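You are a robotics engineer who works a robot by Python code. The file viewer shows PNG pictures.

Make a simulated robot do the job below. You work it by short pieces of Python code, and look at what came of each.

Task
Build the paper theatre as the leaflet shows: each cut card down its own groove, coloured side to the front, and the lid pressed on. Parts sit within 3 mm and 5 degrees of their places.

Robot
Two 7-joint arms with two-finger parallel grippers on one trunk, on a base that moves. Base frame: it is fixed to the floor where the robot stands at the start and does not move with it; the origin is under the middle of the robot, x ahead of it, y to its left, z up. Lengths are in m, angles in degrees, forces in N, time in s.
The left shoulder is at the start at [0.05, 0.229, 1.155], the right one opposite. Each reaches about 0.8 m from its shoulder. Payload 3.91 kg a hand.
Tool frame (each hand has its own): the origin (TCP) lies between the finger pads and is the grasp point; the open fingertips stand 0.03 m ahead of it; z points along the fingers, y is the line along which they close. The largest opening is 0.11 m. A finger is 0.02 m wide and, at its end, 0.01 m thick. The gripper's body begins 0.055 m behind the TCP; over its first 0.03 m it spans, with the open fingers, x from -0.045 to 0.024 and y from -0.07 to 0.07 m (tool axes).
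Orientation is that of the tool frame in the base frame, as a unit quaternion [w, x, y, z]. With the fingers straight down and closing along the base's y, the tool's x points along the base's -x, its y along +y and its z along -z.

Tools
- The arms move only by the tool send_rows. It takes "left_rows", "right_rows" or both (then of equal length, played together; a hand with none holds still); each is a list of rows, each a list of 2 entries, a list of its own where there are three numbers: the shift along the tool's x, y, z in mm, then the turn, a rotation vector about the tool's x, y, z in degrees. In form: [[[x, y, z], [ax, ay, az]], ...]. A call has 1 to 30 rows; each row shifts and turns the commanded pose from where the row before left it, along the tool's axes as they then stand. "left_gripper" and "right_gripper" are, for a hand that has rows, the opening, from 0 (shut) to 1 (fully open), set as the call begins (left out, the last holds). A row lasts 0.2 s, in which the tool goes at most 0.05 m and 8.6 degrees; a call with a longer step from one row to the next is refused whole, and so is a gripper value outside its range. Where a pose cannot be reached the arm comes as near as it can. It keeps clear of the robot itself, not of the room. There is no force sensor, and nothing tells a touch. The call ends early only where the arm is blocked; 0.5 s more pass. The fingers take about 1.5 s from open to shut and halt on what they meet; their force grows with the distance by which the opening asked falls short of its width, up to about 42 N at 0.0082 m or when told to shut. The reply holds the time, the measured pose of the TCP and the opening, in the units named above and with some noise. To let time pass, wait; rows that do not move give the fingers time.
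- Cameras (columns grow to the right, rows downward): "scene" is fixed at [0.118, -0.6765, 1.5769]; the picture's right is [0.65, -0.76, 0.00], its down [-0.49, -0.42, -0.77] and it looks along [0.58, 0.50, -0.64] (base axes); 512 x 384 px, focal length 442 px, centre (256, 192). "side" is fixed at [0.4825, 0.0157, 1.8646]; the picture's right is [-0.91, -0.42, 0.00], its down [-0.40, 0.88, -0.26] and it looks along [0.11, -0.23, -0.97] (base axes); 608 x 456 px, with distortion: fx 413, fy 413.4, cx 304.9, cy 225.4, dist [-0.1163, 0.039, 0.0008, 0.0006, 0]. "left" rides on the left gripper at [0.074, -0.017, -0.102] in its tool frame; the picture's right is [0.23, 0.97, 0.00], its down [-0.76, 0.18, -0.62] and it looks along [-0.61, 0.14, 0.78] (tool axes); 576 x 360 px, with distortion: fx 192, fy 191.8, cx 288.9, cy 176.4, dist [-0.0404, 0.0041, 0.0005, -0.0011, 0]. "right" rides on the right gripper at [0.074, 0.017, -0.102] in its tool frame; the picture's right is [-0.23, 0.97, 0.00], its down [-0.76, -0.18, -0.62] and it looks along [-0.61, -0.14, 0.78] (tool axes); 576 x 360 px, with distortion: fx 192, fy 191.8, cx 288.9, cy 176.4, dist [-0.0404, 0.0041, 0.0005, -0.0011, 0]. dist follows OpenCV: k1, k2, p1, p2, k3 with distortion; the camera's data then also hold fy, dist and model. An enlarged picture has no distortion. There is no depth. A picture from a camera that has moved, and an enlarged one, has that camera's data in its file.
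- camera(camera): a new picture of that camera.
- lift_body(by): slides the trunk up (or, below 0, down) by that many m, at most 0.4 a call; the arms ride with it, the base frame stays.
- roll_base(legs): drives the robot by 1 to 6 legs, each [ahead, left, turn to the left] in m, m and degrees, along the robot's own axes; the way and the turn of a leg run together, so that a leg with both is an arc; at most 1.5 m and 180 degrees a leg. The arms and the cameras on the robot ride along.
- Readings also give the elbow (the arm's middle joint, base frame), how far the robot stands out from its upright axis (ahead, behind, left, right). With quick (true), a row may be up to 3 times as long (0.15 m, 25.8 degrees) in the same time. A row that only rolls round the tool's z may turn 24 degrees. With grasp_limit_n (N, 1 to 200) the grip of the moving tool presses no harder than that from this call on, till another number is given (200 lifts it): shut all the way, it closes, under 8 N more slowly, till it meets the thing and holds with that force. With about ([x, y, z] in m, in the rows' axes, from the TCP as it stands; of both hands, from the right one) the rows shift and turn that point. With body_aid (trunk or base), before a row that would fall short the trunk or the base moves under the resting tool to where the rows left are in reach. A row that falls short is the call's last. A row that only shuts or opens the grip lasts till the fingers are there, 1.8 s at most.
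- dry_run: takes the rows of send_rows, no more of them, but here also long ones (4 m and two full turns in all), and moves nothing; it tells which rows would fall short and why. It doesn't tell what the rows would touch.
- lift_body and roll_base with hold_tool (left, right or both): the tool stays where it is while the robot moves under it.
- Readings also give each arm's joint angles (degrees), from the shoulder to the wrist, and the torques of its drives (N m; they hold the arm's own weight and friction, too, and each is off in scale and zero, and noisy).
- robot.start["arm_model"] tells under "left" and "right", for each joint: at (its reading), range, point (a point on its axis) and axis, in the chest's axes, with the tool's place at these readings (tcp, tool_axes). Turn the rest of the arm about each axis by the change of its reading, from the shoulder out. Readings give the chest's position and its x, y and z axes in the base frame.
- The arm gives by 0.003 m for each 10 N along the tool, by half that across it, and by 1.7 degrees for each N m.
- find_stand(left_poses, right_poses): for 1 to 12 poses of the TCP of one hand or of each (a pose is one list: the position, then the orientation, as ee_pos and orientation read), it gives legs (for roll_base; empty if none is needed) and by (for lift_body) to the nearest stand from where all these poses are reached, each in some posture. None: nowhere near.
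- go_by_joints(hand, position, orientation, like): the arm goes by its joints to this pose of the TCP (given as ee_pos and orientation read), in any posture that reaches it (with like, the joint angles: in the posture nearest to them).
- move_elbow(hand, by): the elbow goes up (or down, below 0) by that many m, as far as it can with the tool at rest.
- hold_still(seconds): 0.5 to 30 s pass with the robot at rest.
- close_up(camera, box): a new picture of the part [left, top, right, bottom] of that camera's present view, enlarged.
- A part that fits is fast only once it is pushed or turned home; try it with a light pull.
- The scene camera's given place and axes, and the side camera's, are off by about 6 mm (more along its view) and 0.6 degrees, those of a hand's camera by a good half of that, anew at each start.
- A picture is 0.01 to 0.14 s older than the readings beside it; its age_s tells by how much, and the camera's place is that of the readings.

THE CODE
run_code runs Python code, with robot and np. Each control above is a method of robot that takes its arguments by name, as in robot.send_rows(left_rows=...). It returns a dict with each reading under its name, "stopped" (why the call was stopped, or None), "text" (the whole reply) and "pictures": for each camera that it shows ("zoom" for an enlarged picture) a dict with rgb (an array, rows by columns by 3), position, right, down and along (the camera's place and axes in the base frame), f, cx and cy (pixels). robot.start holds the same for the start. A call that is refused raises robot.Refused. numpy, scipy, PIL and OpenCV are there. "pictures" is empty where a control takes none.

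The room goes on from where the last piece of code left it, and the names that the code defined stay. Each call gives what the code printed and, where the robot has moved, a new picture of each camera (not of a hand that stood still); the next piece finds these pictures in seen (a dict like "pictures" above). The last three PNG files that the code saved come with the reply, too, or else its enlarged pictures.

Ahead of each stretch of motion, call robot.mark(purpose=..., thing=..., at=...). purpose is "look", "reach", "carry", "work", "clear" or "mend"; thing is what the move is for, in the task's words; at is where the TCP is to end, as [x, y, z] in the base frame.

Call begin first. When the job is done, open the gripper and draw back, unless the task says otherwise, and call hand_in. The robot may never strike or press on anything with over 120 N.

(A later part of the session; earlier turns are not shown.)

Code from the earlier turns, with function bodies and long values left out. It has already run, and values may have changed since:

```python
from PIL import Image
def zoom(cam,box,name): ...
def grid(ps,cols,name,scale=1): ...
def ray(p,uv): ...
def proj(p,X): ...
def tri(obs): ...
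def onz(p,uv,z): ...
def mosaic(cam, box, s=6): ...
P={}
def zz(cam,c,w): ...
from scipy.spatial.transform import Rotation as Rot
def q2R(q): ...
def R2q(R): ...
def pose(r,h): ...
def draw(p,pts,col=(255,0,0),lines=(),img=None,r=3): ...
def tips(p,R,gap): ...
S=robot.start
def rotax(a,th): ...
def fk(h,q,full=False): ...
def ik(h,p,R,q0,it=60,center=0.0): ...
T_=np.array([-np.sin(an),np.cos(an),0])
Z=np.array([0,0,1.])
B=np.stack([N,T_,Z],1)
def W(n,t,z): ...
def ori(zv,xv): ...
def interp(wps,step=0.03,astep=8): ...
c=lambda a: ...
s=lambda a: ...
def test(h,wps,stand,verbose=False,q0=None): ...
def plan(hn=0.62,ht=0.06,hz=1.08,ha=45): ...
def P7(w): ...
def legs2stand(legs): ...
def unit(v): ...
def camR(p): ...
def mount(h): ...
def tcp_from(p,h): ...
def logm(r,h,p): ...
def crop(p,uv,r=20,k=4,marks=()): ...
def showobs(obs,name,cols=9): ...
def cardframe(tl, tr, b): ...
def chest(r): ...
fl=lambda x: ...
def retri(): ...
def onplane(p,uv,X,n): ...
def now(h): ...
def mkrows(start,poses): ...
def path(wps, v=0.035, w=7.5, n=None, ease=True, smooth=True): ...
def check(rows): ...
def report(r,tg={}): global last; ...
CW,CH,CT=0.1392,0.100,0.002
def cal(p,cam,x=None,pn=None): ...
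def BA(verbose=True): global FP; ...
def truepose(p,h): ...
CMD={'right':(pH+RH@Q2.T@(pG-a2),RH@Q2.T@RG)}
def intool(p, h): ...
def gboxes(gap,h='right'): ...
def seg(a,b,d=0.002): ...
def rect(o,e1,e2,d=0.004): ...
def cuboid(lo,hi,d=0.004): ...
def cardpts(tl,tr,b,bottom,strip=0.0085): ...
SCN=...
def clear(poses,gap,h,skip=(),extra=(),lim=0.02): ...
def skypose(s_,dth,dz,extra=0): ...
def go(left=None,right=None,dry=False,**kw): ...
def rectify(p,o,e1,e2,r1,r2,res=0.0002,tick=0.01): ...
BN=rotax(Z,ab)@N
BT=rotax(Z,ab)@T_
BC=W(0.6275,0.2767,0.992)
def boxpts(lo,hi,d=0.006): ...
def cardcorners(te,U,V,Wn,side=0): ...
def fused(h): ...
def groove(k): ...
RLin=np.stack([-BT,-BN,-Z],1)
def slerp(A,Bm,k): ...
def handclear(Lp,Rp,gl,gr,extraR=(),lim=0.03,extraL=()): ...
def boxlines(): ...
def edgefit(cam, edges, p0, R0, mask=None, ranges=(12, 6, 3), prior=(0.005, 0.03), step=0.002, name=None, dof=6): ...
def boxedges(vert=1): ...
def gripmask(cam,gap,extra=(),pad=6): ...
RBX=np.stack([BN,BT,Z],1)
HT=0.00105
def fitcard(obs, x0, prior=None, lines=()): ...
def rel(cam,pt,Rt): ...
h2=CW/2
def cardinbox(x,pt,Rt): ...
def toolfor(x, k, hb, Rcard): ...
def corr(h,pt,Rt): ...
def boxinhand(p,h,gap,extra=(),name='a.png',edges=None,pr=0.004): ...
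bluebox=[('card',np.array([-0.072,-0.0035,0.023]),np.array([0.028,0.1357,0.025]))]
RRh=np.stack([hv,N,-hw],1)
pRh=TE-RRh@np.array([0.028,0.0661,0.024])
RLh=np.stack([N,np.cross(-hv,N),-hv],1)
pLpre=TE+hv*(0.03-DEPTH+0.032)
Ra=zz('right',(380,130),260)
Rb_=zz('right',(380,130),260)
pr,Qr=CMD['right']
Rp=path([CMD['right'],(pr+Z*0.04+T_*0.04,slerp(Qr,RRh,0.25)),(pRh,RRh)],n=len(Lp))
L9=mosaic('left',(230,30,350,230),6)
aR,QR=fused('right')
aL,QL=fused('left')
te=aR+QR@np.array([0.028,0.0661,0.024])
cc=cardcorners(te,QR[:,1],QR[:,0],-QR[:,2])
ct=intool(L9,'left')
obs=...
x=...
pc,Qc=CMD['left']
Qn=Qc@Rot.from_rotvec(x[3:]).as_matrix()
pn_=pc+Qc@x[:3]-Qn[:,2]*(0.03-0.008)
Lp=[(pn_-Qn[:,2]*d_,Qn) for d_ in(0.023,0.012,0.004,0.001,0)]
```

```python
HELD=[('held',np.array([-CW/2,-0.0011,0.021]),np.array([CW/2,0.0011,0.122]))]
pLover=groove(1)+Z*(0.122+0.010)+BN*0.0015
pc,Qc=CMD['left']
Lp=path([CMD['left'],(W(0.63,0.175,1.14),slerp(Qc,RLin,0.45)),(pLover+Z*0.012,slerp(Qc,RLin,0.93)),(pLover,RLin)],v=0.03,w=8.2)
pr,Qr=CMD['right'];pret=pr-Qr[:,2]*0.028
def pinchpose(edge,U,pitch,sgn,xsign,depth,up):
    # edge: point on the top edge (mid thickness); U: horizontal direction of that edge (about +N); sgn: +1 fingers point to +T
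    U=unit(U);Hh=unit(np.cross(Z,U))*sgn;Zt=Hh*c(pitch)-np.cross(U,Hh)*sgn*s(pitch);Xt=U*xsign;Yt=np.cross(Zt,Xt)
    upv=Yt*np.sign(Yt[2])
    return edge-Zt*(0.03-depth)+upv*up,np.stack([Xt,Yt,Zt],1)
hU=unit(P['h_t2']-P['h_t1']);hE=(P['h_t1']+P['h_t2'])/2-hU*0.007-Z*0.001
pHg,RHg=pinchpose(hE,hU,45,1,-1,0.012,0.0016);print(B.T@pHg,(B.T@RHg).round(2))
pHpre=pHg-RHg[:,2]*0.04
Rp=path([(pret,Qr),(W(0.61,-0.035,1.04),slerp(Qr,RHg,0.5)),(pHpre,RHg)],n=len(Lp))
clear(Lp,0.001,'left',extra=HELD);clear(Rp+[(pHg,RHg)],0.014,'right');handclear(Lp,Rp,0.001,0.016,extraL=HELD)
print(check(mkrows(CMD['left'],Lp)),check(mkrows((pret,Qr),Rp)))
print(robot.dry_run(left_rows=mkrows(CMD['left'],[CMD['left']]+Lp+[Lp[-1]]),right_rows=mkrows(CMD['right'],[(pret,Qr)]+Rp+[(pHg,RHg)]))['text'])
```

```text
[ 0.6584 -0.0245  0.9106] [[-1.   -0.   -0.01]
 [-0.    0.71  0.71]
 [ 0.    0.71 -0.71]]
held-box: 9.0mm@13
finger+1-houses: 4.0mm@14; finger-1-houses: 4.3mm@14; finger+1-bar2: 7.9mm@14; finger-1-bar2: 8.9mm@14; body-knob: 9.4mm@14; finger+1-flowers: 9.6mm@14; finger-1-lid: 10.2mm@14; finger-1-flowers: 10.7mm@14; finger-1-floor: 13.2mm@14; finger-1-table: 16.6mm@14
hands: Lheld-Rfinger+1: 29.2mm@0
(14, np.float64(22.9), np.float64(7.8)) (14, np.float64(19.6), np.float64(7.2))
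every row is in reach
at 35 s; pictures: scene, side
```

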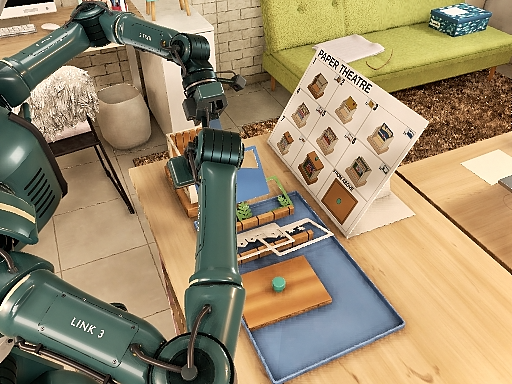

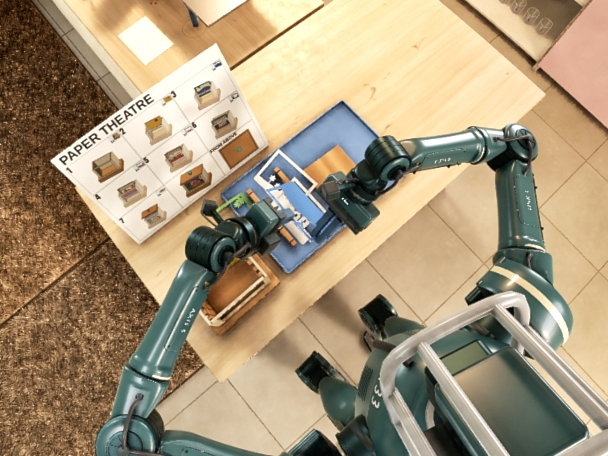

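```python
robot.mark(purpose='clear',thing='blue hill card',at=fl(pret))
r=go(right=[CMD['right']],right_gripper=0.13)
r=go(right=[(pr-Qr[:,2]*0.014,Qr),(pret,Qr)])
robot.mark(purpose='carry',thing='blue hill card',at=fl(pLover))
r=go(left=Lp,right=Rp)
L10=mosaic('left',(210,10,400,200),6)
pt,Rt=boxinhand(L10,'left',0.001,HELD,pr=0.001)
cen=groove(1)+Z*0.04
sc5=zz('scene',proj(S['pictures']['scene'],cen)[0],110);sd5=zz('side',proj(S['pictures']['side'],cen)[0],130)
grid([sc5,sd5],2,'b.png')
```

```text
right rows,mm,deg [1.0, 0.0, 0.0]
t 35.2 stopped None
left ntz [0.6252 0.109  1.0976] gap 0.0006 q [104.4, 32.7, -94.5, 98.9, -55.6, 51.4, 57.9]
right ntz [0.5567 0.0586 1.0836] gap 0.0143 q [76.6, 50.9, -61.9, 119.6, -71.6, 67.9, -23.4] err mm [-2.2  0.3  1.4] deg [-0.22 -0.06  0.14]
right reading err [-1.1 -1.   1.1]
right rows,mm,deg [2.0, 14.0, 0.0]
t 36.0 stopped None
left ntz [0.6252 0.1089 1.0977] gap 0.0006 q [104.4, 32.7, -94.5, 98.9, -55.6, 51.4, 57.9]
right ntz [0.5581 0.0369 1.1028] gap 0.0143 q [77.8, 53.4, -59.4, 118.8, -67.6, 70.8, -25.2] err mm [-0.8 -1.5  0.9] deg [-0.21 -0.14  0.18]
right reading err [-0.6 -1.1 -0.6]
left rows,mm,deg [14.0, 22.9, 7.8]
right rows,mm,deg [14.0, 19.6, 7.2]
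t 39.3 stopped None
left ntz [0.647  0.275  1.1232] gap 0.0006 q [111.2, 33.4, -90.9, 89.1, -72.1, 100.9, -32.4] err mm [ 0.  -1.9 -0.8] deg [-0.08  0.18 -0.01]
right ntz [ 0.6556 -0.0514  0.936 ] gap 0.0143 q [54.8, 52.0, -55.2, 92.4, -72.1, 72.3, -151.1] err mm [-3.   1.3 -2.9] deg [-0.19  0.03 -0.  ]
left reading err [-1.5 -0.7  0.3]
right reading err [-1.3  0.9 -0.4]
edgefit n 371 med 0.27 per edge [0.6, -1.1, 0.0, 0.0, -0.3, 0.1, 0.2, -0.3]
tool (by box) - cmd: mm [-2.1 -1.2  0.9] deg [-0.08  0.18 -0.18]
at 39 s; pictures: scene, right, left, side, a.png, b.png
```

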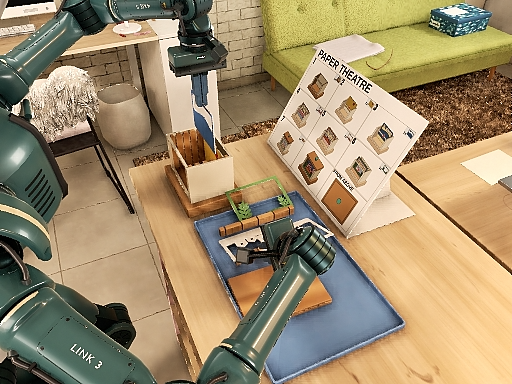

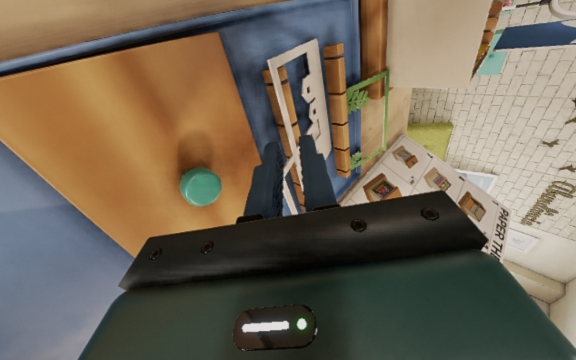

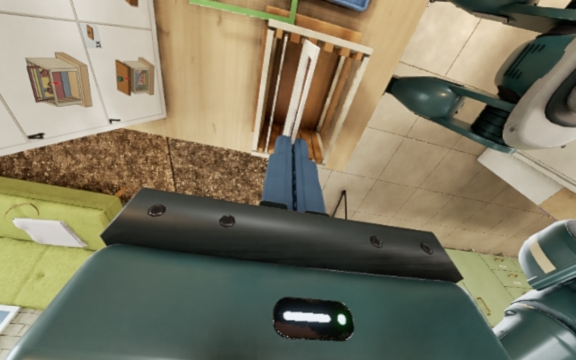

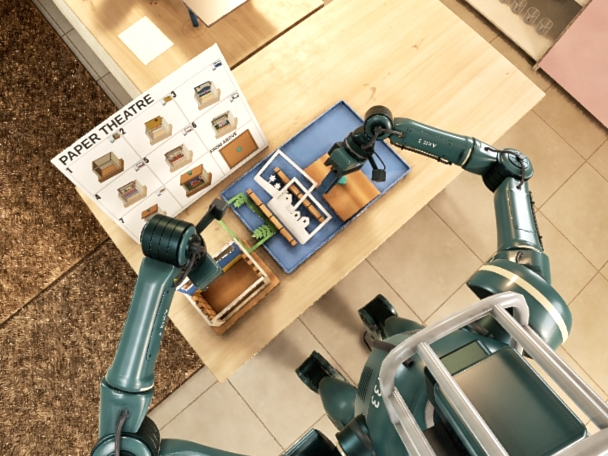

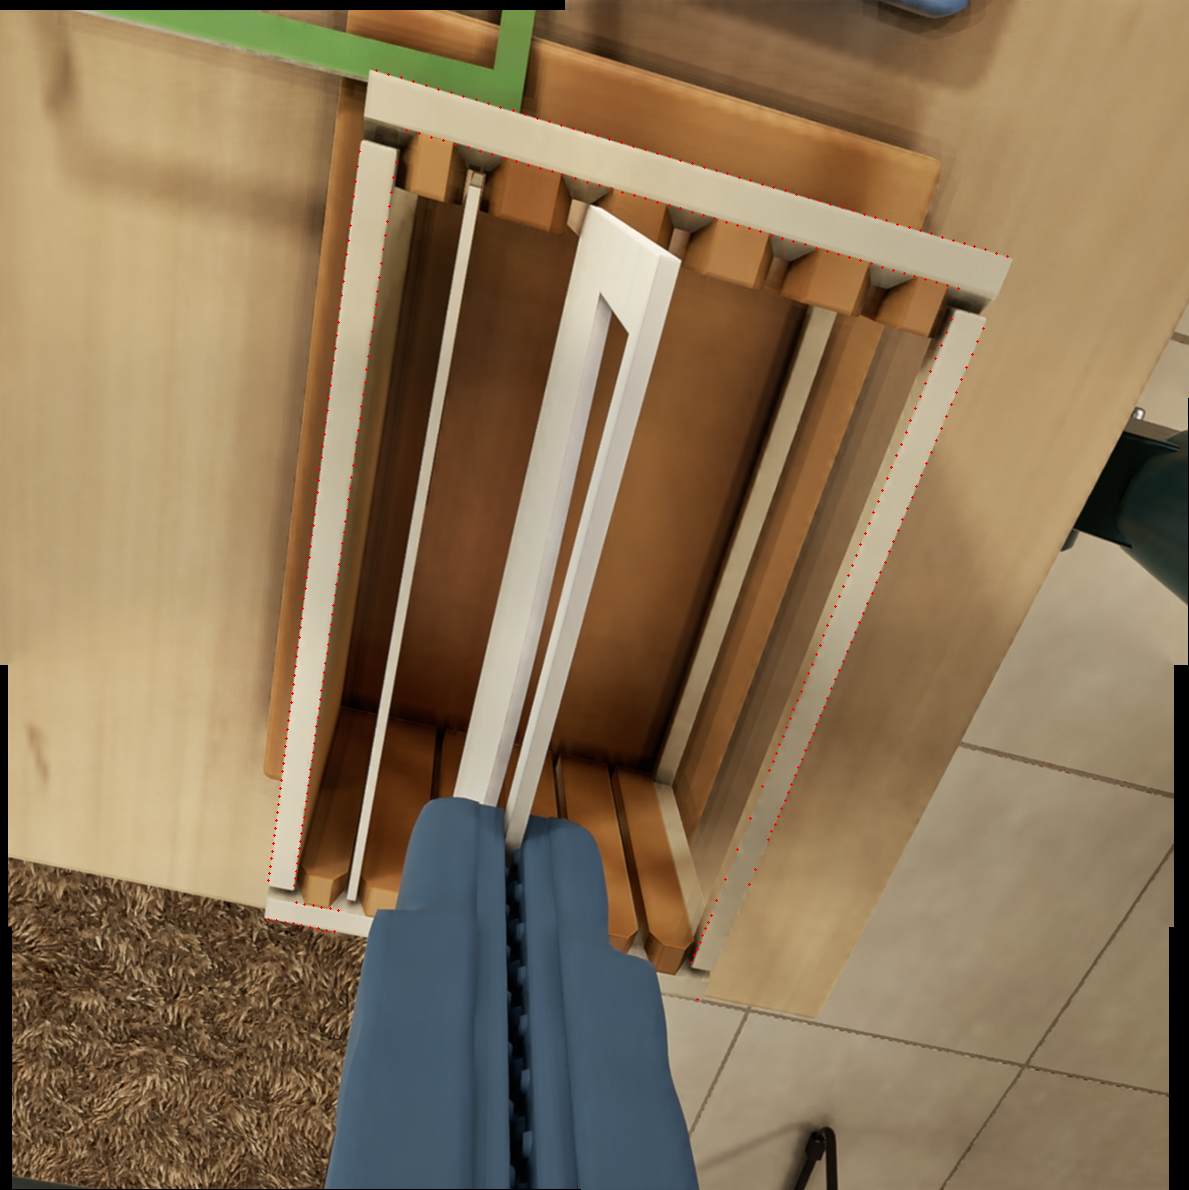

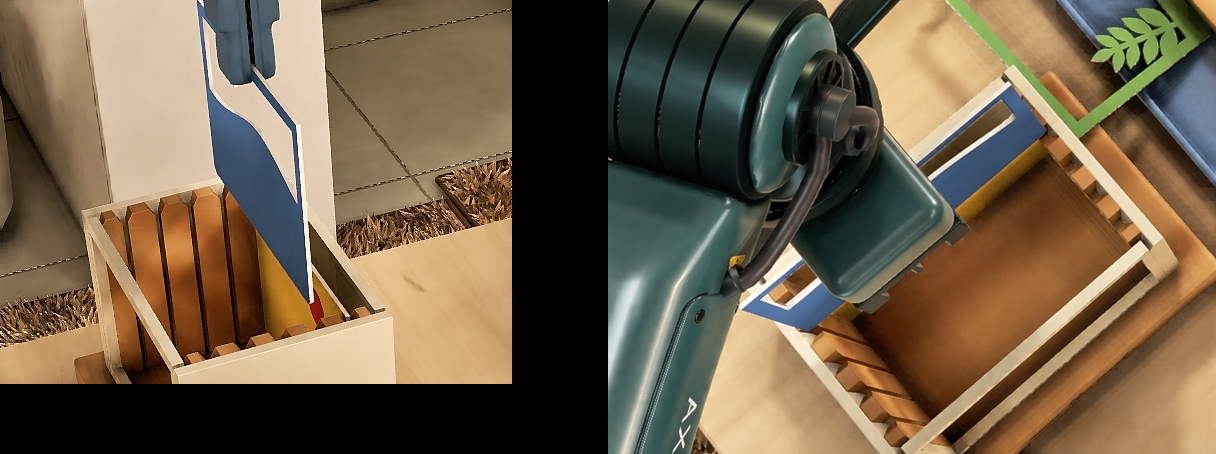

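```python
ct=intool(L10,'left')
obs=[(ct,(h2,0,-HT),(663,253),2),(ct,(h2,0,HT),(681,260),1),(ct,(h2,0.097,-HT),(591,206),1.5)]
lines=[(ct,(h2,0.1,-HT),(0,0.1,-HT),(454,795),1),(ct,(h2,0,HT),(0,0,HT),(533,815),1)]
showobs([[L10,'left','c',o[2],1] for o in obs]+[[L10,'left','l',o[3],1] for o in lines]+[[L10,'left','s',u_,1] for u_ in[(474,187),(352,900)]],'a.png')
x=fitcard(obs,np.array([0,0,0.0215,0,0,0]),np.array([.003,.001,.0015,.02,.01,.01]),lines)
Cn=cardinbox(x,pt,Rt)
def toworld(ct,pt,Rt):
    cb=dict(ct);cb['position']=pt+Rt@ct['position']
    for k in('right','down','along'): cb[k]=Rt@ct[k]
    return cb
cb=toworld(ct,pt,Rt)
for uv in [(474,187),(352,900)]: print('sky',((onplane(cb,uv,BC,Z)-BC)@RBX*1000).round(1))
for cm,nm,pts in[(sc5,'scene',[((298,124),0),((311,303),3)]),(sd5,'side',[((400,83),0),((134,310),1)])]:
    for uv,i in pts:
        X=Cn[i]+(Z*0.003 if i==3 else 0);o,d=ray(cal(cm,nm),uv);e=(o+d*((X-o)@d))-X;print(nm,i,'seen - model',(B.T@e*1000).round(1))
```

```text
card [-0.2  0.2 21.7] [-0.05 -0.07 -0.3 ] sd [0.1 0.2 1.5] [0.12 0.11 0.11] res [-1.4  0.4  1.7  0.  -1.3 -0.2  1.2 -1.4 -0.1  0.2  0.1 -0.  -0.1 -0.5]
corners in box axes (mm)
 [[ 17.3 -70.7 111.2]
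 [ 17.   68.5 111.2]
 [ 16.6  68.5  11.2]
 [ 16.9 -70.7  11.2]]
sky [ 35.9 -68.6   0. ]
sky [35.2 69.9  0. ]
scene 0 seen - model [-0.1  0.7  1. ]
scene 3 seen - model [-0.2  0.2  0.2]
side 0 seen - model [1.5 1.4 0.4]
side 1 seen - model [0.1 0.6 0.1]
at 39 s; pictures: a.png
```

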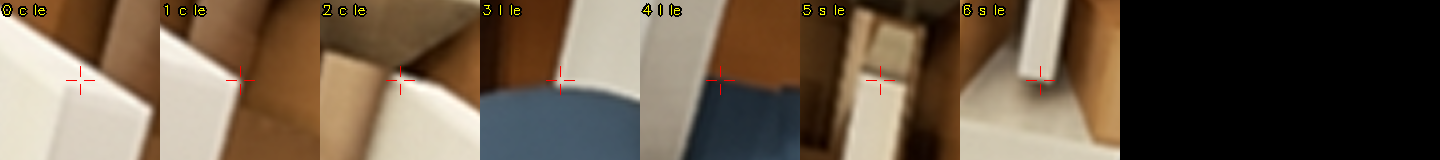

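```python
fx=corr('left',pt,Rt)
def downpath(x,k,Rcard,fx,end=-0.0988):
    return [fx(toolfor(x,k,hb,Rcard)) for hb in(0.007,0.001,-0.006,-0.014,-0.028,-0.046,-0.065,-0.081,-0.091,-0.0965,end)]
Lp=downpath(x,1,RLin,fx)
robot.mark(purpose='carry',thing='blue hill card',at=fl(Lp[-1][0]))
r=go(left=Lp)
if not r['stopped']: r=go(left=[CMD['left']],left_gripper=0.055)
L11=mosaic('left',(250,0,380,160),6);Image.fromarray(L11['rgb']).save('b.png')
R7=mosaic('right',(240,20,400,200),6)
Image.fromarray(draw(cal(R7,'right'),[P[k] for k in('h_t1','h_t2','f_t1','g_tl','g_tr','h_b1')])).save('a.png')
```

```text
left rows,mm,deg [11.0, 19.0, 0.3]
t 41.8 stopped None
left ntz [0.647  0.2773 1.0143] gap 0.0006 q [101.7, 36.4, -96.7, 96.9, -81.1, 89.1, -29.8] err mm [-0.8 -0.7  0.3] deg [ 0.05 -0.23  0.19]
right ntz [ 0.6555 -0.0511  0.936 ] gap 0.0143 q [54.8, 52.0, -55.2, 92.5, -72.2, 72.2, -151.0]
left reading err [-1.6  1.1 -0. ]
left rows,mm,deg [1.0, 0.0, 0.0]
t 42.8 stopped None
left ntz [0.647  0.2774 1.0142] gap 0.0058 q [101.7, 36.4, -96.7, 96.9, -81.1, 89.1, -29.8] err mm [-0.8 -0.6  0.2] deg [ 0.05 -0.22  0.2 ]
right ntz [ 0.6554 -0.0512  0.936 ] gap 0.0143 q [54.8, 52.0, -55.2, 92.5, -72.2, 72.2, -151.0]
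left reading err [-1.6  1.1 -0.1]
at 43 s; pictures: scene, left, side, b.png, a.png
```

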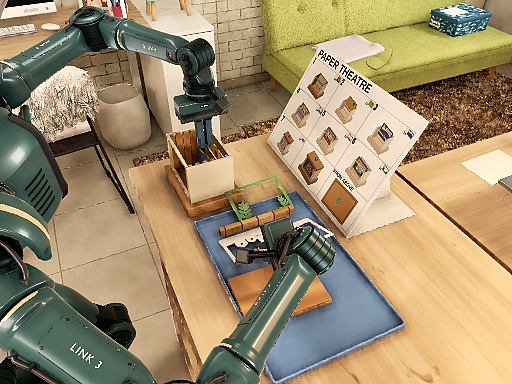

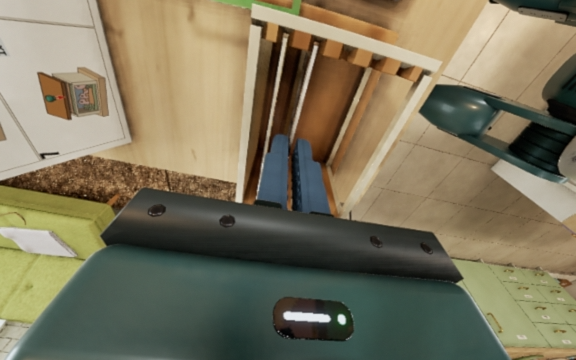

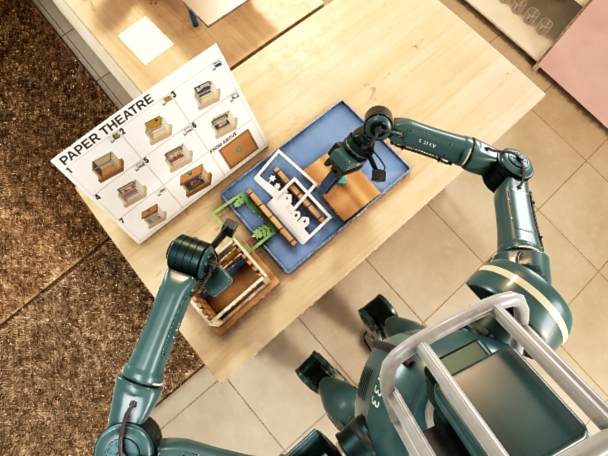

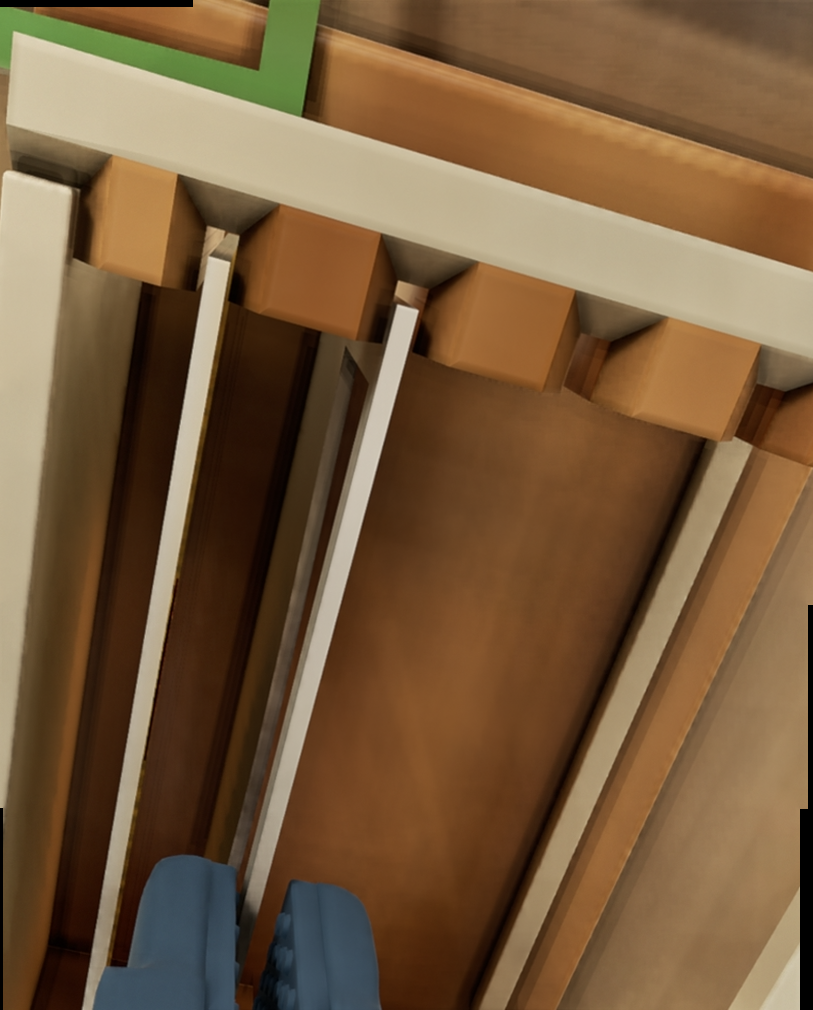

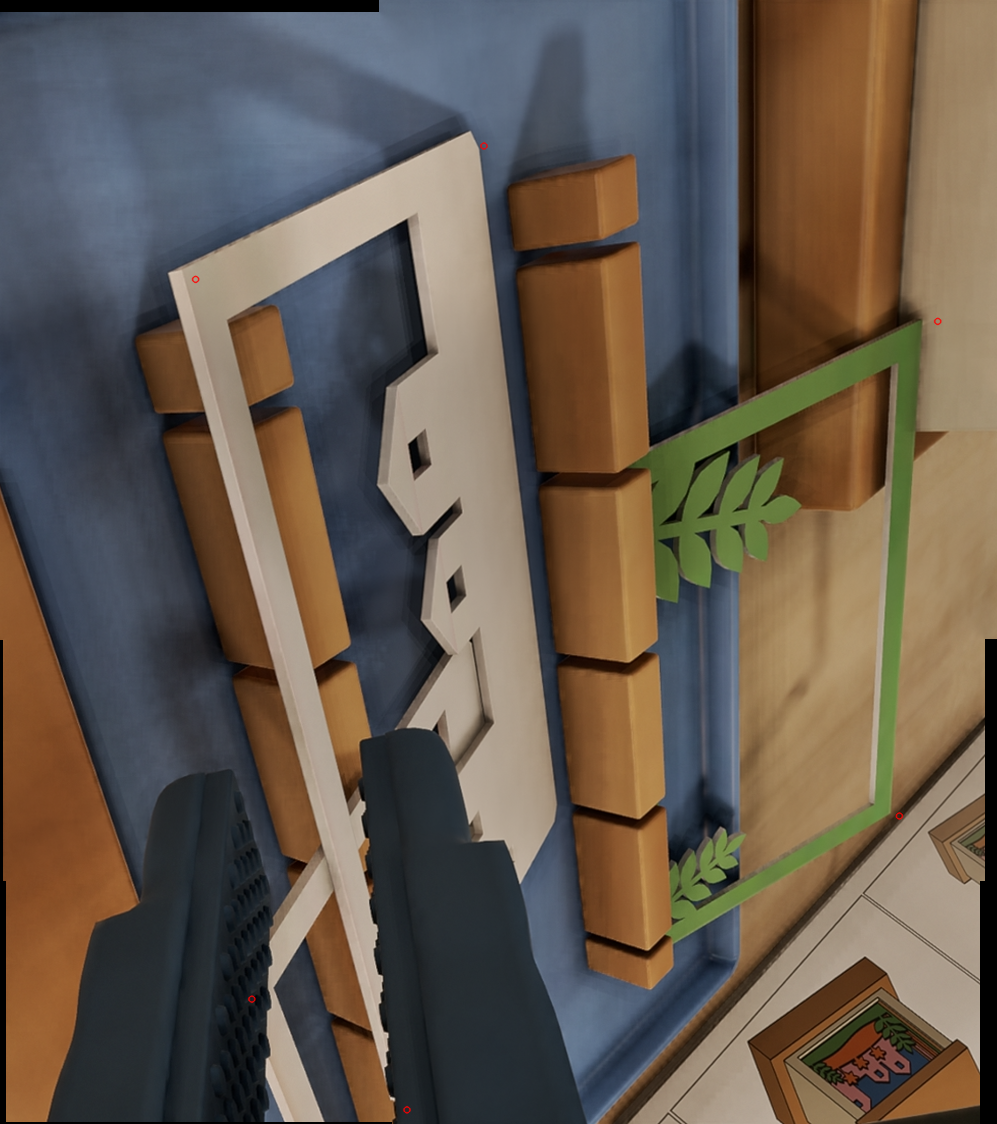

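```python
ct=intool(R7,'right');a,R=now('right')
hV=unit(P['h_b2']-P['h_t2']);hV=unit(hV-hU*(hV@hU));Rh0=np.stack([hU,np.cross(hV,hU),hV],1);th0=(P['h_t1']+P['h_t2'])/2+Rh0[:,1]*HT
x0=np.r_[R.T@(th0-a),Rot.from_matrix(R.T@Rh0).as_rotvec()];print(x0[:3]*1000,np.degrees(x0[3:]))
obs=[(ct,(-h2,0,-HT),(183,269),1.5),(ct,(-h2,0,HT),(169,274),1.5),(ct,(-h2,.097,-HT),(471,132),1.5),(ct,(-h2+.003,.1,-HT),(479,148),2),(ct,(h2-.003,.1,-HT),(556,806),2),(ct,(h2,.097,-HT),(554,822),2)]
lines=[(ct,(-h2,0,HT),(0,0,HT),(305,780),1.5)]
showobs([[R7,'right','c',o[2],1] for o in obs]+[[R7,'right','l',o[3],1] for o in lines],'a.png')
xh=fitcard(obs,x0,np.array([.002,.002,.002,.006,.006,.006]),lines)
Rx=Rot.from_rotvec(xh[3:]).as_matrix()
# true tool pose, taking the card at its surveyed place
Rt=Rh0@Rx.T;pt=th0-Rt@xh[:3];print('true-cmd',B.T@(pt-CMD['right'][0])*1000,np.degrees(B.T@Rot.from_matrix(Rt@CMD['right'][1].T).as_rotvec()))
```

```text
[-10.14    -0.7026  54.646 ] [  0.0369  42.2985 174.8575]
card [-9.5 -1.8 56.2] [  0.08  42.2  174.79] sd [0.1 0.2 0.7] [0.16 0.22 0.13] res [ 0.3  0.6 -0.1 -0.6 -0.1 -0.5  0.1  0.6  0.3 -0.2  0.   0.4 -0.3  0.3 -0.5  0.8  0.1 -0.3 -0.2]
true-cmd [-2.4705  1.2354 -1.0157] [-0.1578  0.1373 -0.1405]
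at 43 s; pictures: a.png
```

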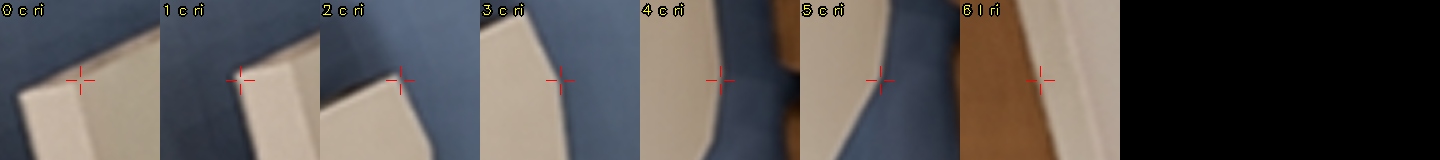

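```python
fxR=corr('right',pt,Rt)
pc,Qc=CMD['left']
RLw=ori((0,-0.35,-1),(1,-0.3,0));pLw=W(0.66,0.485,1.07)
Lp=path([CMD['left'],(pc+Z*0.04,Qc),(pc+Z*0.065+T_*0.06,slerp(Qc,RLw,0.3)),(pLw,RLw)],v=0.03,w=8)
Lp=[(pc+Z*0.012,Qc)]+[q_ for q_ in Lp if q_[0][2]>pc[2]+0.02]
tw=path([(pt,Rt),(pHg-RHg[:,2]*0.024,RHg),(pHg,RHg)],n=len(Lp)-3)
Rp=[fxR(q_) for q_ in tw]
clear(tw,0.0143,'right');clear(Lp[2:],0.014,'left');print([(B.T@q_[0]).round(3) for q_ in Lp[:4]])
go(left=Lp,right=Rp,dry=True)
robot.mark(purpose='reach',thing='pink houses card',at=fl(pHg))
r=go(left=Lp,right=Rp)
R8=mosaic('right',(240,10,380,200),6)
Image.fromarray(R8['rgb']).save('a.png')
grid([zz('side',proj(S['pictures']['side'],hE)[0],101),zz('side',(228,285),120)],2,'b.png')
```

```text
finger+1-houses: 4.1mm@7; finger-1-houses: 4.5mm@9; finger+1-bar2: 8.0mm@9; finger-1-bar2: 9.0mm@9; body-knob: 9.4mm@9; finger+1-flowers: 9.7mm@9; finger-1-lid: 10.1mm@9; finger-1-flowers: 10.7mm@6; finger-1-floor: 13.1mm@9; finger-1-table: 16.4mm@9

[array([0.648, 0.278, 1.026]), array([0.648, 0.278, 1.056]), array([0.648, 0.291, 1.068]), array([0.648, 0.316, 1.076])]
left rows,mm,deg [13.0, 29.7, 7.5]
right rows,mm,deg [13.0, 4.6, 0.1]
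every row is in reach
left rows,mm,deg [13.0, 29.7, 7.5]
right rows,mm,deg [13.0, 4.6, 0.1]
t 45.9 stopped None
left ntz [0.6576 0.4848 1.0699] gap 0.0058 q [107.0, 62.5, -96.6, 81.5, -65.2, 93.0, 4.8] err mm [-2.4 -0.2 -0.1] deg [ 0.02  0.16 -0.06]
right ntz [ 0.6606 -0.0246  0.9109] gap 0.0143 q [53.7, 47.8, -57.1, 90.8, -75.2, 69.5, -150.7] err mm [-0.3  1.1 -0.7] deg [-0.22  0.1   0.21]
left reading err [-0.1  0.1 -0.2]
right reading err [ 0.7  1.7 -0.9]
at 46 s; pictures: scene, right, left, side, a.png, b.png
```

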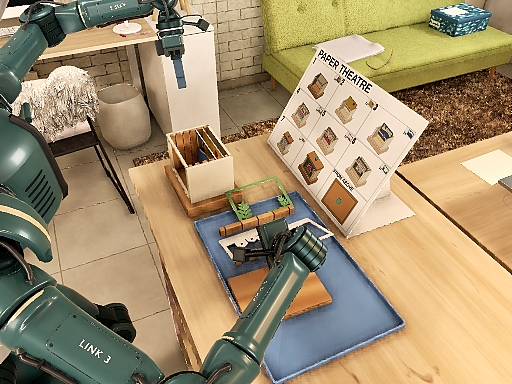

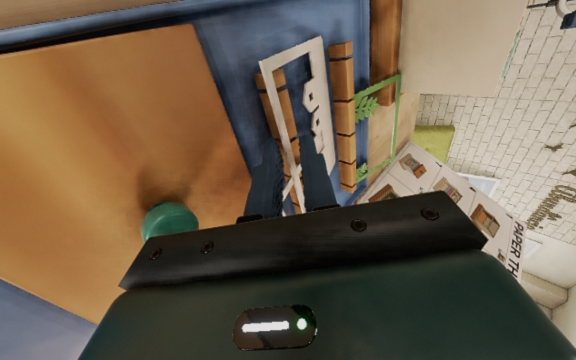

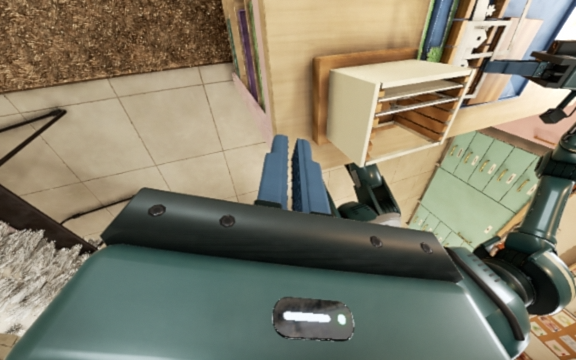

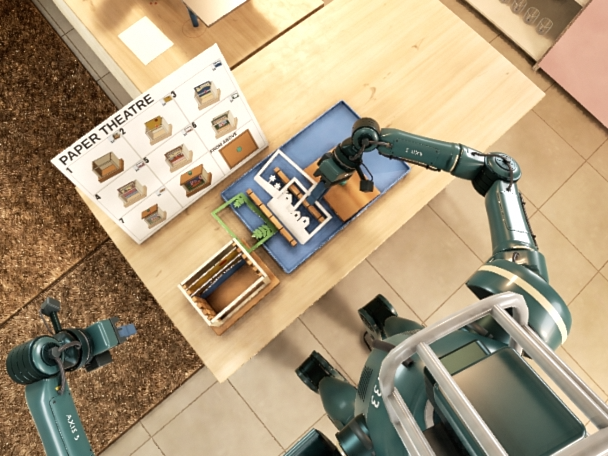

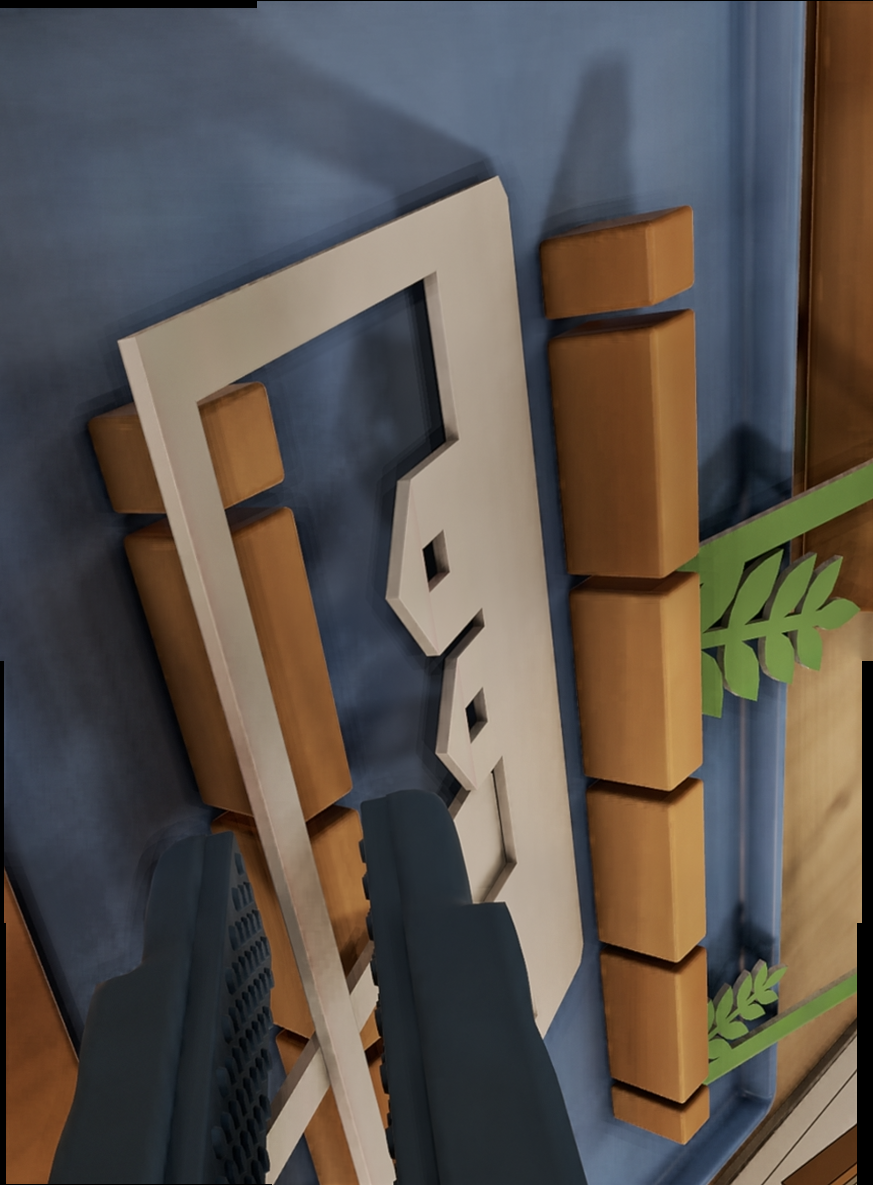

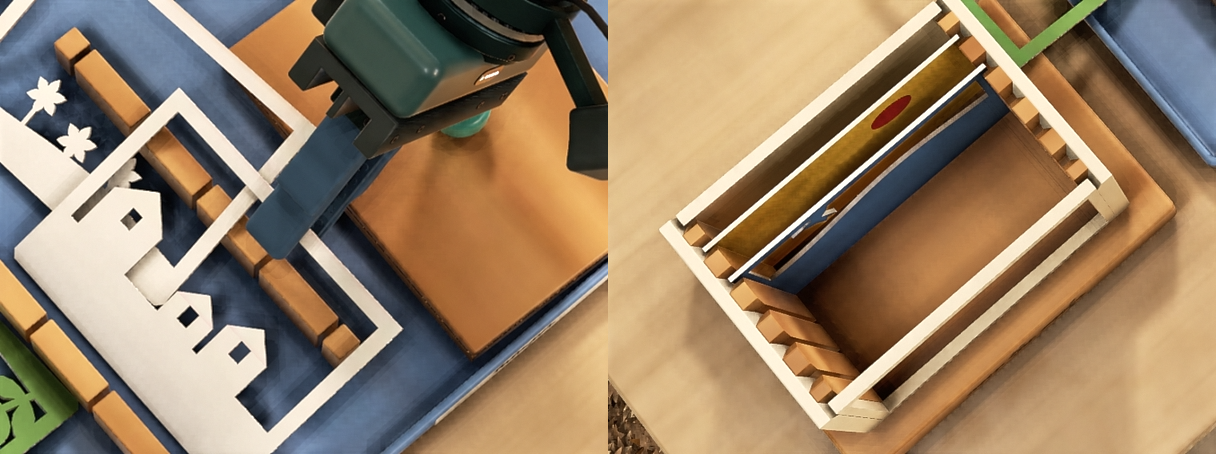

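```python
ct=intool(R8,'right')
obs=[(ct,(-h2,0,-HT),(135,335),1.5),(ct,(-h2,0,HT),(119,341),1.5),(ct,(-h2,.097,-HT),(498,177),1.5),(ct,(-h2+.003,.1,-HT),(508,197),2),(ct,(h2-.003,.1,-HT),(583,945),2),(ct,(h2,.097,-HT),(582,962),2)]
lines=[(ct,(-h2,0,HT),(0,0,HT),(357,1180),1.5)]
xh=fitcard(obs,np.r_[-0.007,-0.0016,0.018,xh[3:]],np.array([.002,.002,.002,.006,.006,.006]),lines)
def lever(h,xc,n=7,depth=None):
    # xc: card in the tool frame. Shift the hand so that the top edge swings about the bottom edge into the fingers' plane
    Rx=Rot.from_rotvec(xc[3:]).as_matrix();d0=Rx[:,2];bot=xc[:3]+d0*CH
    ang=np.arctan2(d0[1],d0[2]);out=[];pc,Qc=CMD[h]
    for k in np.r_[np.linspace(0,1,n)[1:-1]*0.98,0.97,1]:
        a_=ang*(1-k);top=bot-CH*np.array([d0[0],np.sin(a_),np.cos(a_)])
        sh=top-xc[:3]+np.array([0,xc[1]*k,0 if depth is None else (xc[2]-(0.03-depth))*k]);sh[0]=0
        out.append((pc+Qc@sh,Qc))
    print('mismatch',np.degrees(ang));return out
Rp=lever('right',xh,8);print([(B.T@q_[0]).round(3) for q_ in Rp])
clear(Rp,0.008,'right',skip=('houses',))
robot.mark(purpose='work',thing='pink houses card',at=fl(Rp[-1][0]))
r=go(right=Rp,right_gripper=0.07)
R9=mosaic('right',(240,10,380,200),6)
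Image.fromarray(R9['rgb']).save('a.png')
```

```text
card [-5.4 -2.5 18.3] [ -0.59  42.31 174.99] sd [0.1 0.1 0.6] [0.13 0.21 0.11] res [ 0.8  0.9 -1.  -0.3  0.2 -0.9 -0.1  0.3  0.1 -0.6 -0.8  0.6  0.7  0.8 -0.4  0.2 -1.9  0.3  0.6]
mismatch 27.187303221556824
[array([ 0.661, -0.024,  0.918]), array([ 0.661, -0.021,  0.923]), array([ 0.661, -0.019,  0.929]), array([ 0.661, -0.015,  0.935]), array([ 0.661, -0.012,  0.94 ]), array([ 0.661, -0.008,  0.945]), array([ 0.661, -0.004,  0.949]), array([ 0.661, -0.003,  0.95 ])]
finger-1-flowers: 7.2mm@0; finger-1-bar2: 9.1mm@0; finger+1-flowers: 10.2mm@0; finger+1-bar2: 12.8mm@0; body-knob: 16.3mm@0; finger-1-lid: 19.7mm@0
right rows,mm,deg [8.0, 6.3, 0.0]
t 47.9 stopped None
left ntz [0.6584 0.4838 1.0689] gap 0.0058 q [107.0, 62.6, -96.6, 81.8, -65.3, 92.8, 5.0]
right ntz [ 0.6614 -0.002   0.9502] gap 0.0075 q [57.9, 46.0, -56.8, 93.4, -75.8, 71.4, -144.1] err mm [0.7 1.1 0.1] deg [-0.11  0.14  0.11]
right reading err [ 2.4  0.6 -0.8]
at 48 s; pictures: scene, right, side, a.png
```

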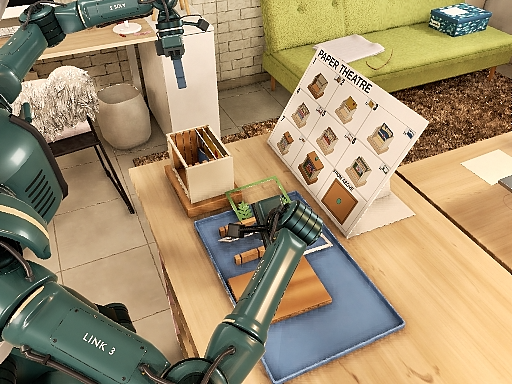

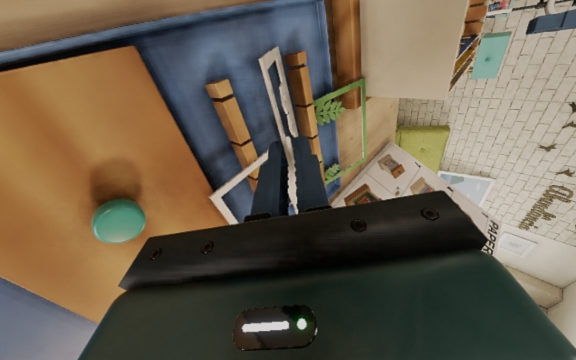

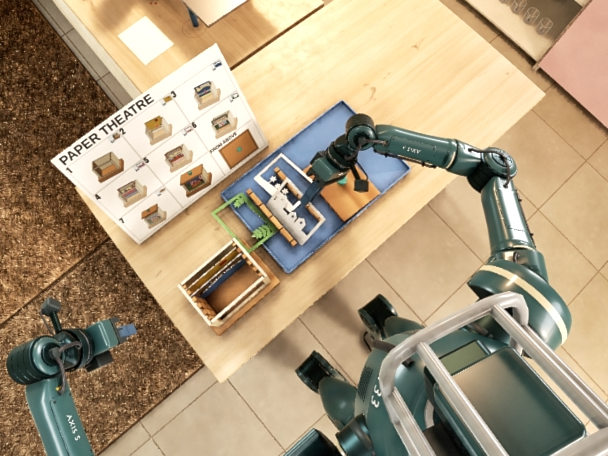

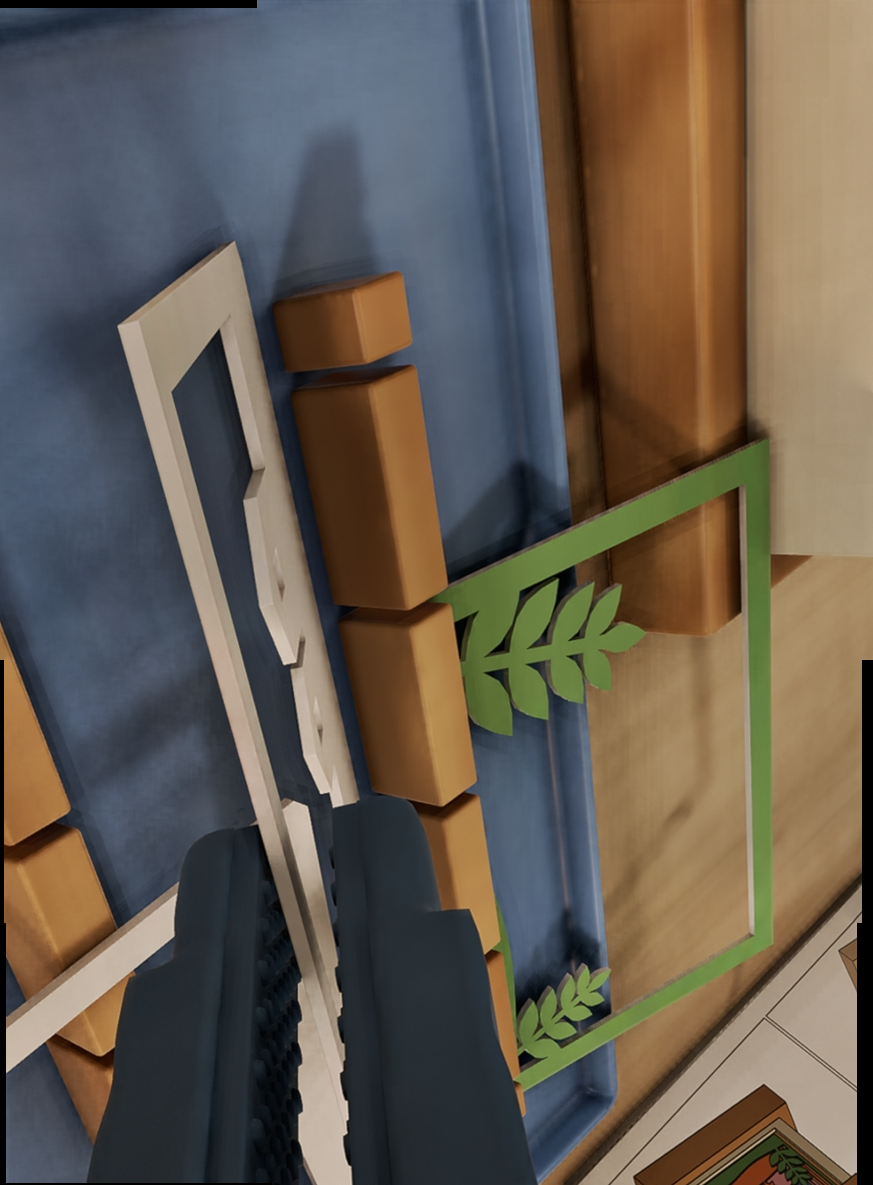

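```python
r=go(right=[CMD['right']],right_gripper=0.0)
R10=mosaic('right',(240,10,380,200),6);Image.fromarray(R10['rgb']).save('a.png')
del SCN['houses']
RRin=np.stack([BT,BN,-Z],1);print(np.linalg.det(RRin))
HELDR=[('held',np.array([-0.0765,-0.0011,0.018]),np.array([0.0645,0.0011,0.119]))]
xg=np.array([-0.0058,0,0.0185,0,0,0])
pRover,_=toolfor(xg,2,0.012,RRin)
pr,Qr=CMD['right']
Rp=path([CMD['right'],(pr+Z*0.04-T_*0.005,slerp(Qr,RRin,0.06)),(W(0.64,0.10,1.125),slerp(Qr,RRin,0.62)),(pRover+Z*0.012-T_*0.03,slerp(Qr,RRin,0.97)),(pRover,RRin)],v=0.035,w=8.2)
clear(Rp,0.001,'right',extra=HELDR);handclear([CMD['left']],Rp,0.006,0.001,HELDR,lim=0.08)
go(right=Rp+[toolfor(xg,2,-0.099,RRin)],dry=True)
```

```text
right rows,mm,deg [1.0, 0.0, 0.0]
t 48.5 stopped None
left ntz [0.6584 0.4839 1.0689] gap 0.0058 q [107.0, 62.6, -96.6, 81.8, -65.3, 92.8, 5.0]
right ntz [ 0.6604 -0.0018  0.9502] gap 0.0007 q [57.8, 46.1, -56.8, 93.6, -75.8, 71.3, -143.9] err mm [-0.3  1.3  0.2] deg [-0.11  0.23  0.08]
right reading err [ 0.4 -0.6 -0.4]
1.0000000000000002
held-box: 10.5mm@14; held-bar1: 10.8mm@0; held-floor: 18.6mm@0; held-flowers: 19.5mm@0
hands: Lbody-Rcam: 75.7mm@14
right rows,mm,deg [16.0, 111.0, 8.0]
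every row is in reach
at 49 s; pictures: scene, right, side, a.png
```

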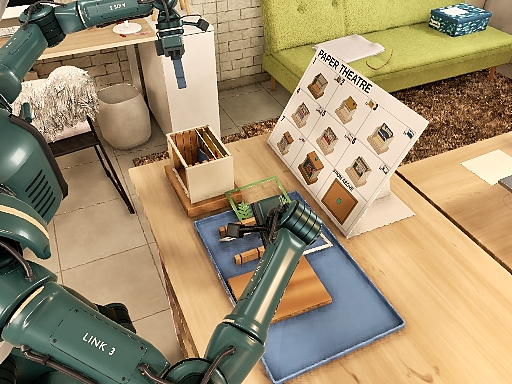

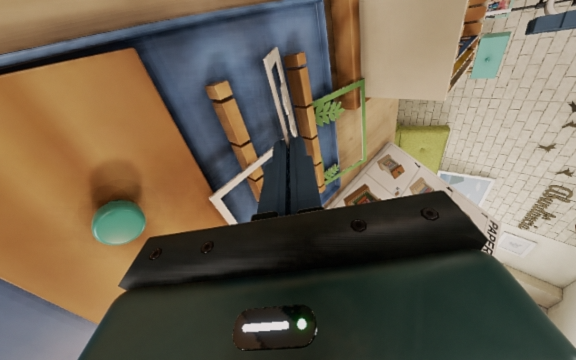

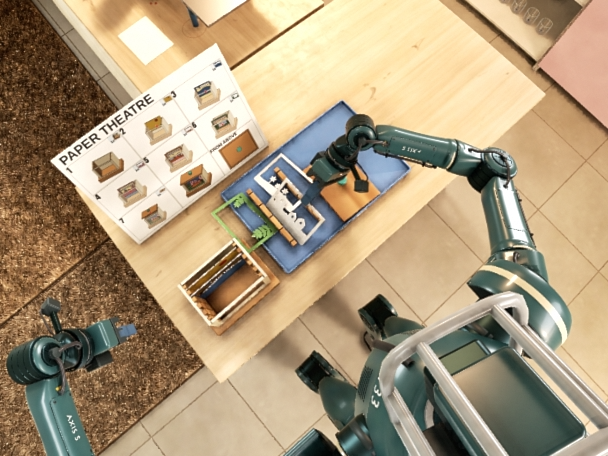

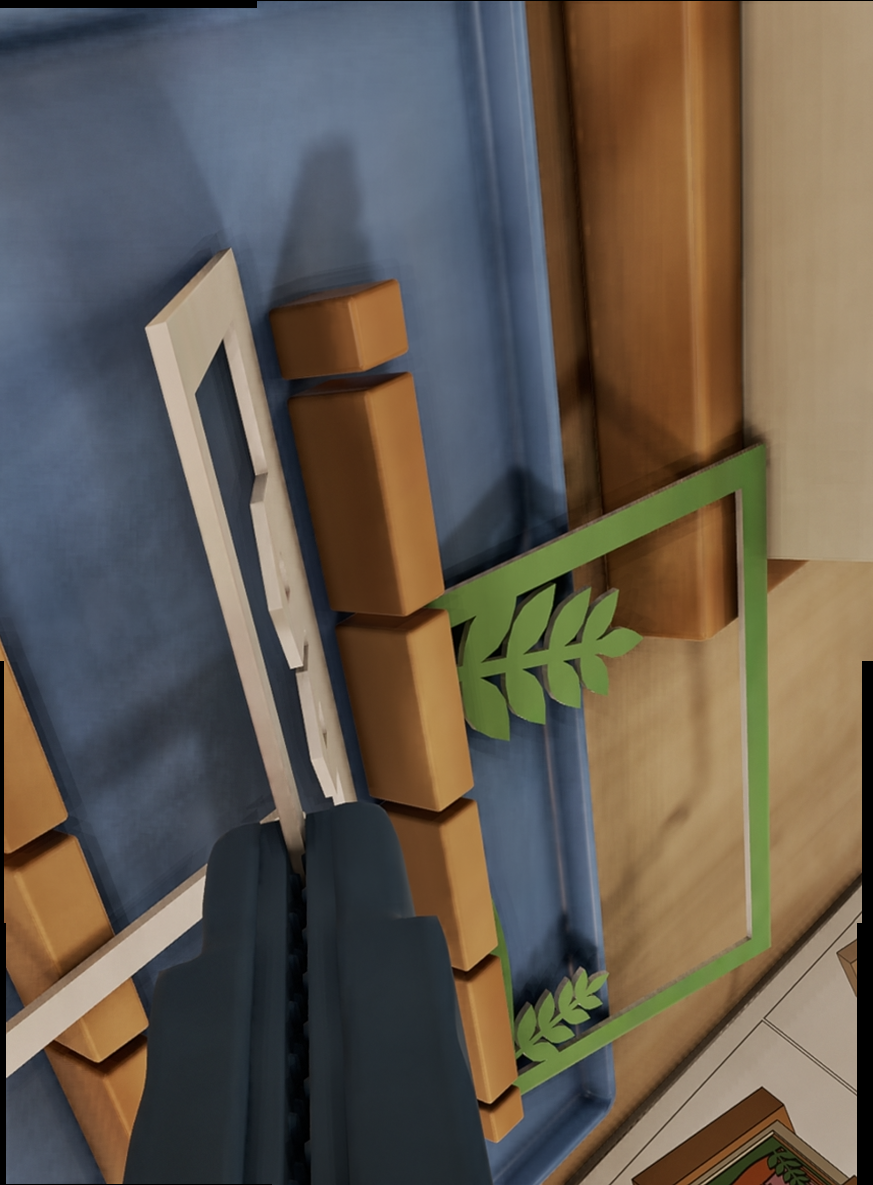

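```python
print(check(mkrows(CMD['right'],Rp)))
robot.mark(purpose='carry',thing='pink houses card',at=fl(pRover))
r=go(right=Rp)
R11=mosaic('right',(180,10,370,200),6)
pt,Rt=boxinhand(R11,'right',0.001,HELDR,pr=0.001)
cen=groove(2)+Z*0.04
sc5=zz('scene',proj(S['pictures']['scene'],cen)[0],110);sd5=zz('side',proj(S['pictures']['side'],cen)[0],130)
sd7=zz('side',(290,190),130);sc7=zz('scene',(290,240),110)
grid([sc5,sd5,sc7,sd7],2,'b.png')
```

```text
(15, np.float64(37.8), np.float64(8.0))
right rows,mm,deg [15.0, 37.8, 8.0]
t 51.9 stopped None
left ntz [0.6587 0.484  1.0688] gap 0.0058 q [107.0, 62.6, -96.6, 81.7, -65.3, 92.9, 5.0]
right ntz [0.6273 0.2837 1.1205] gap 0.0007 q [108.0, -19.3, -83.4, 45.1, -78.3, 102.1, -23.7] err mm [-0.2  1.2 -2. ] deg [ 0.12 -0.1   0.08]
right reading err [-1.4  0.6 -2.4]
edgefit n 400 med 0.26 per edge [0.4, -0.1, -0.2, 0.5, -0.2, 0.6, 0.2, -0.3]
tool (by box) - cmd: mm [-2.5 -0.7 -1.6] deg [ 0.11 -0.1  -0.13]
at 52 s; pictures: scene, right, side, a.png, b.png
```

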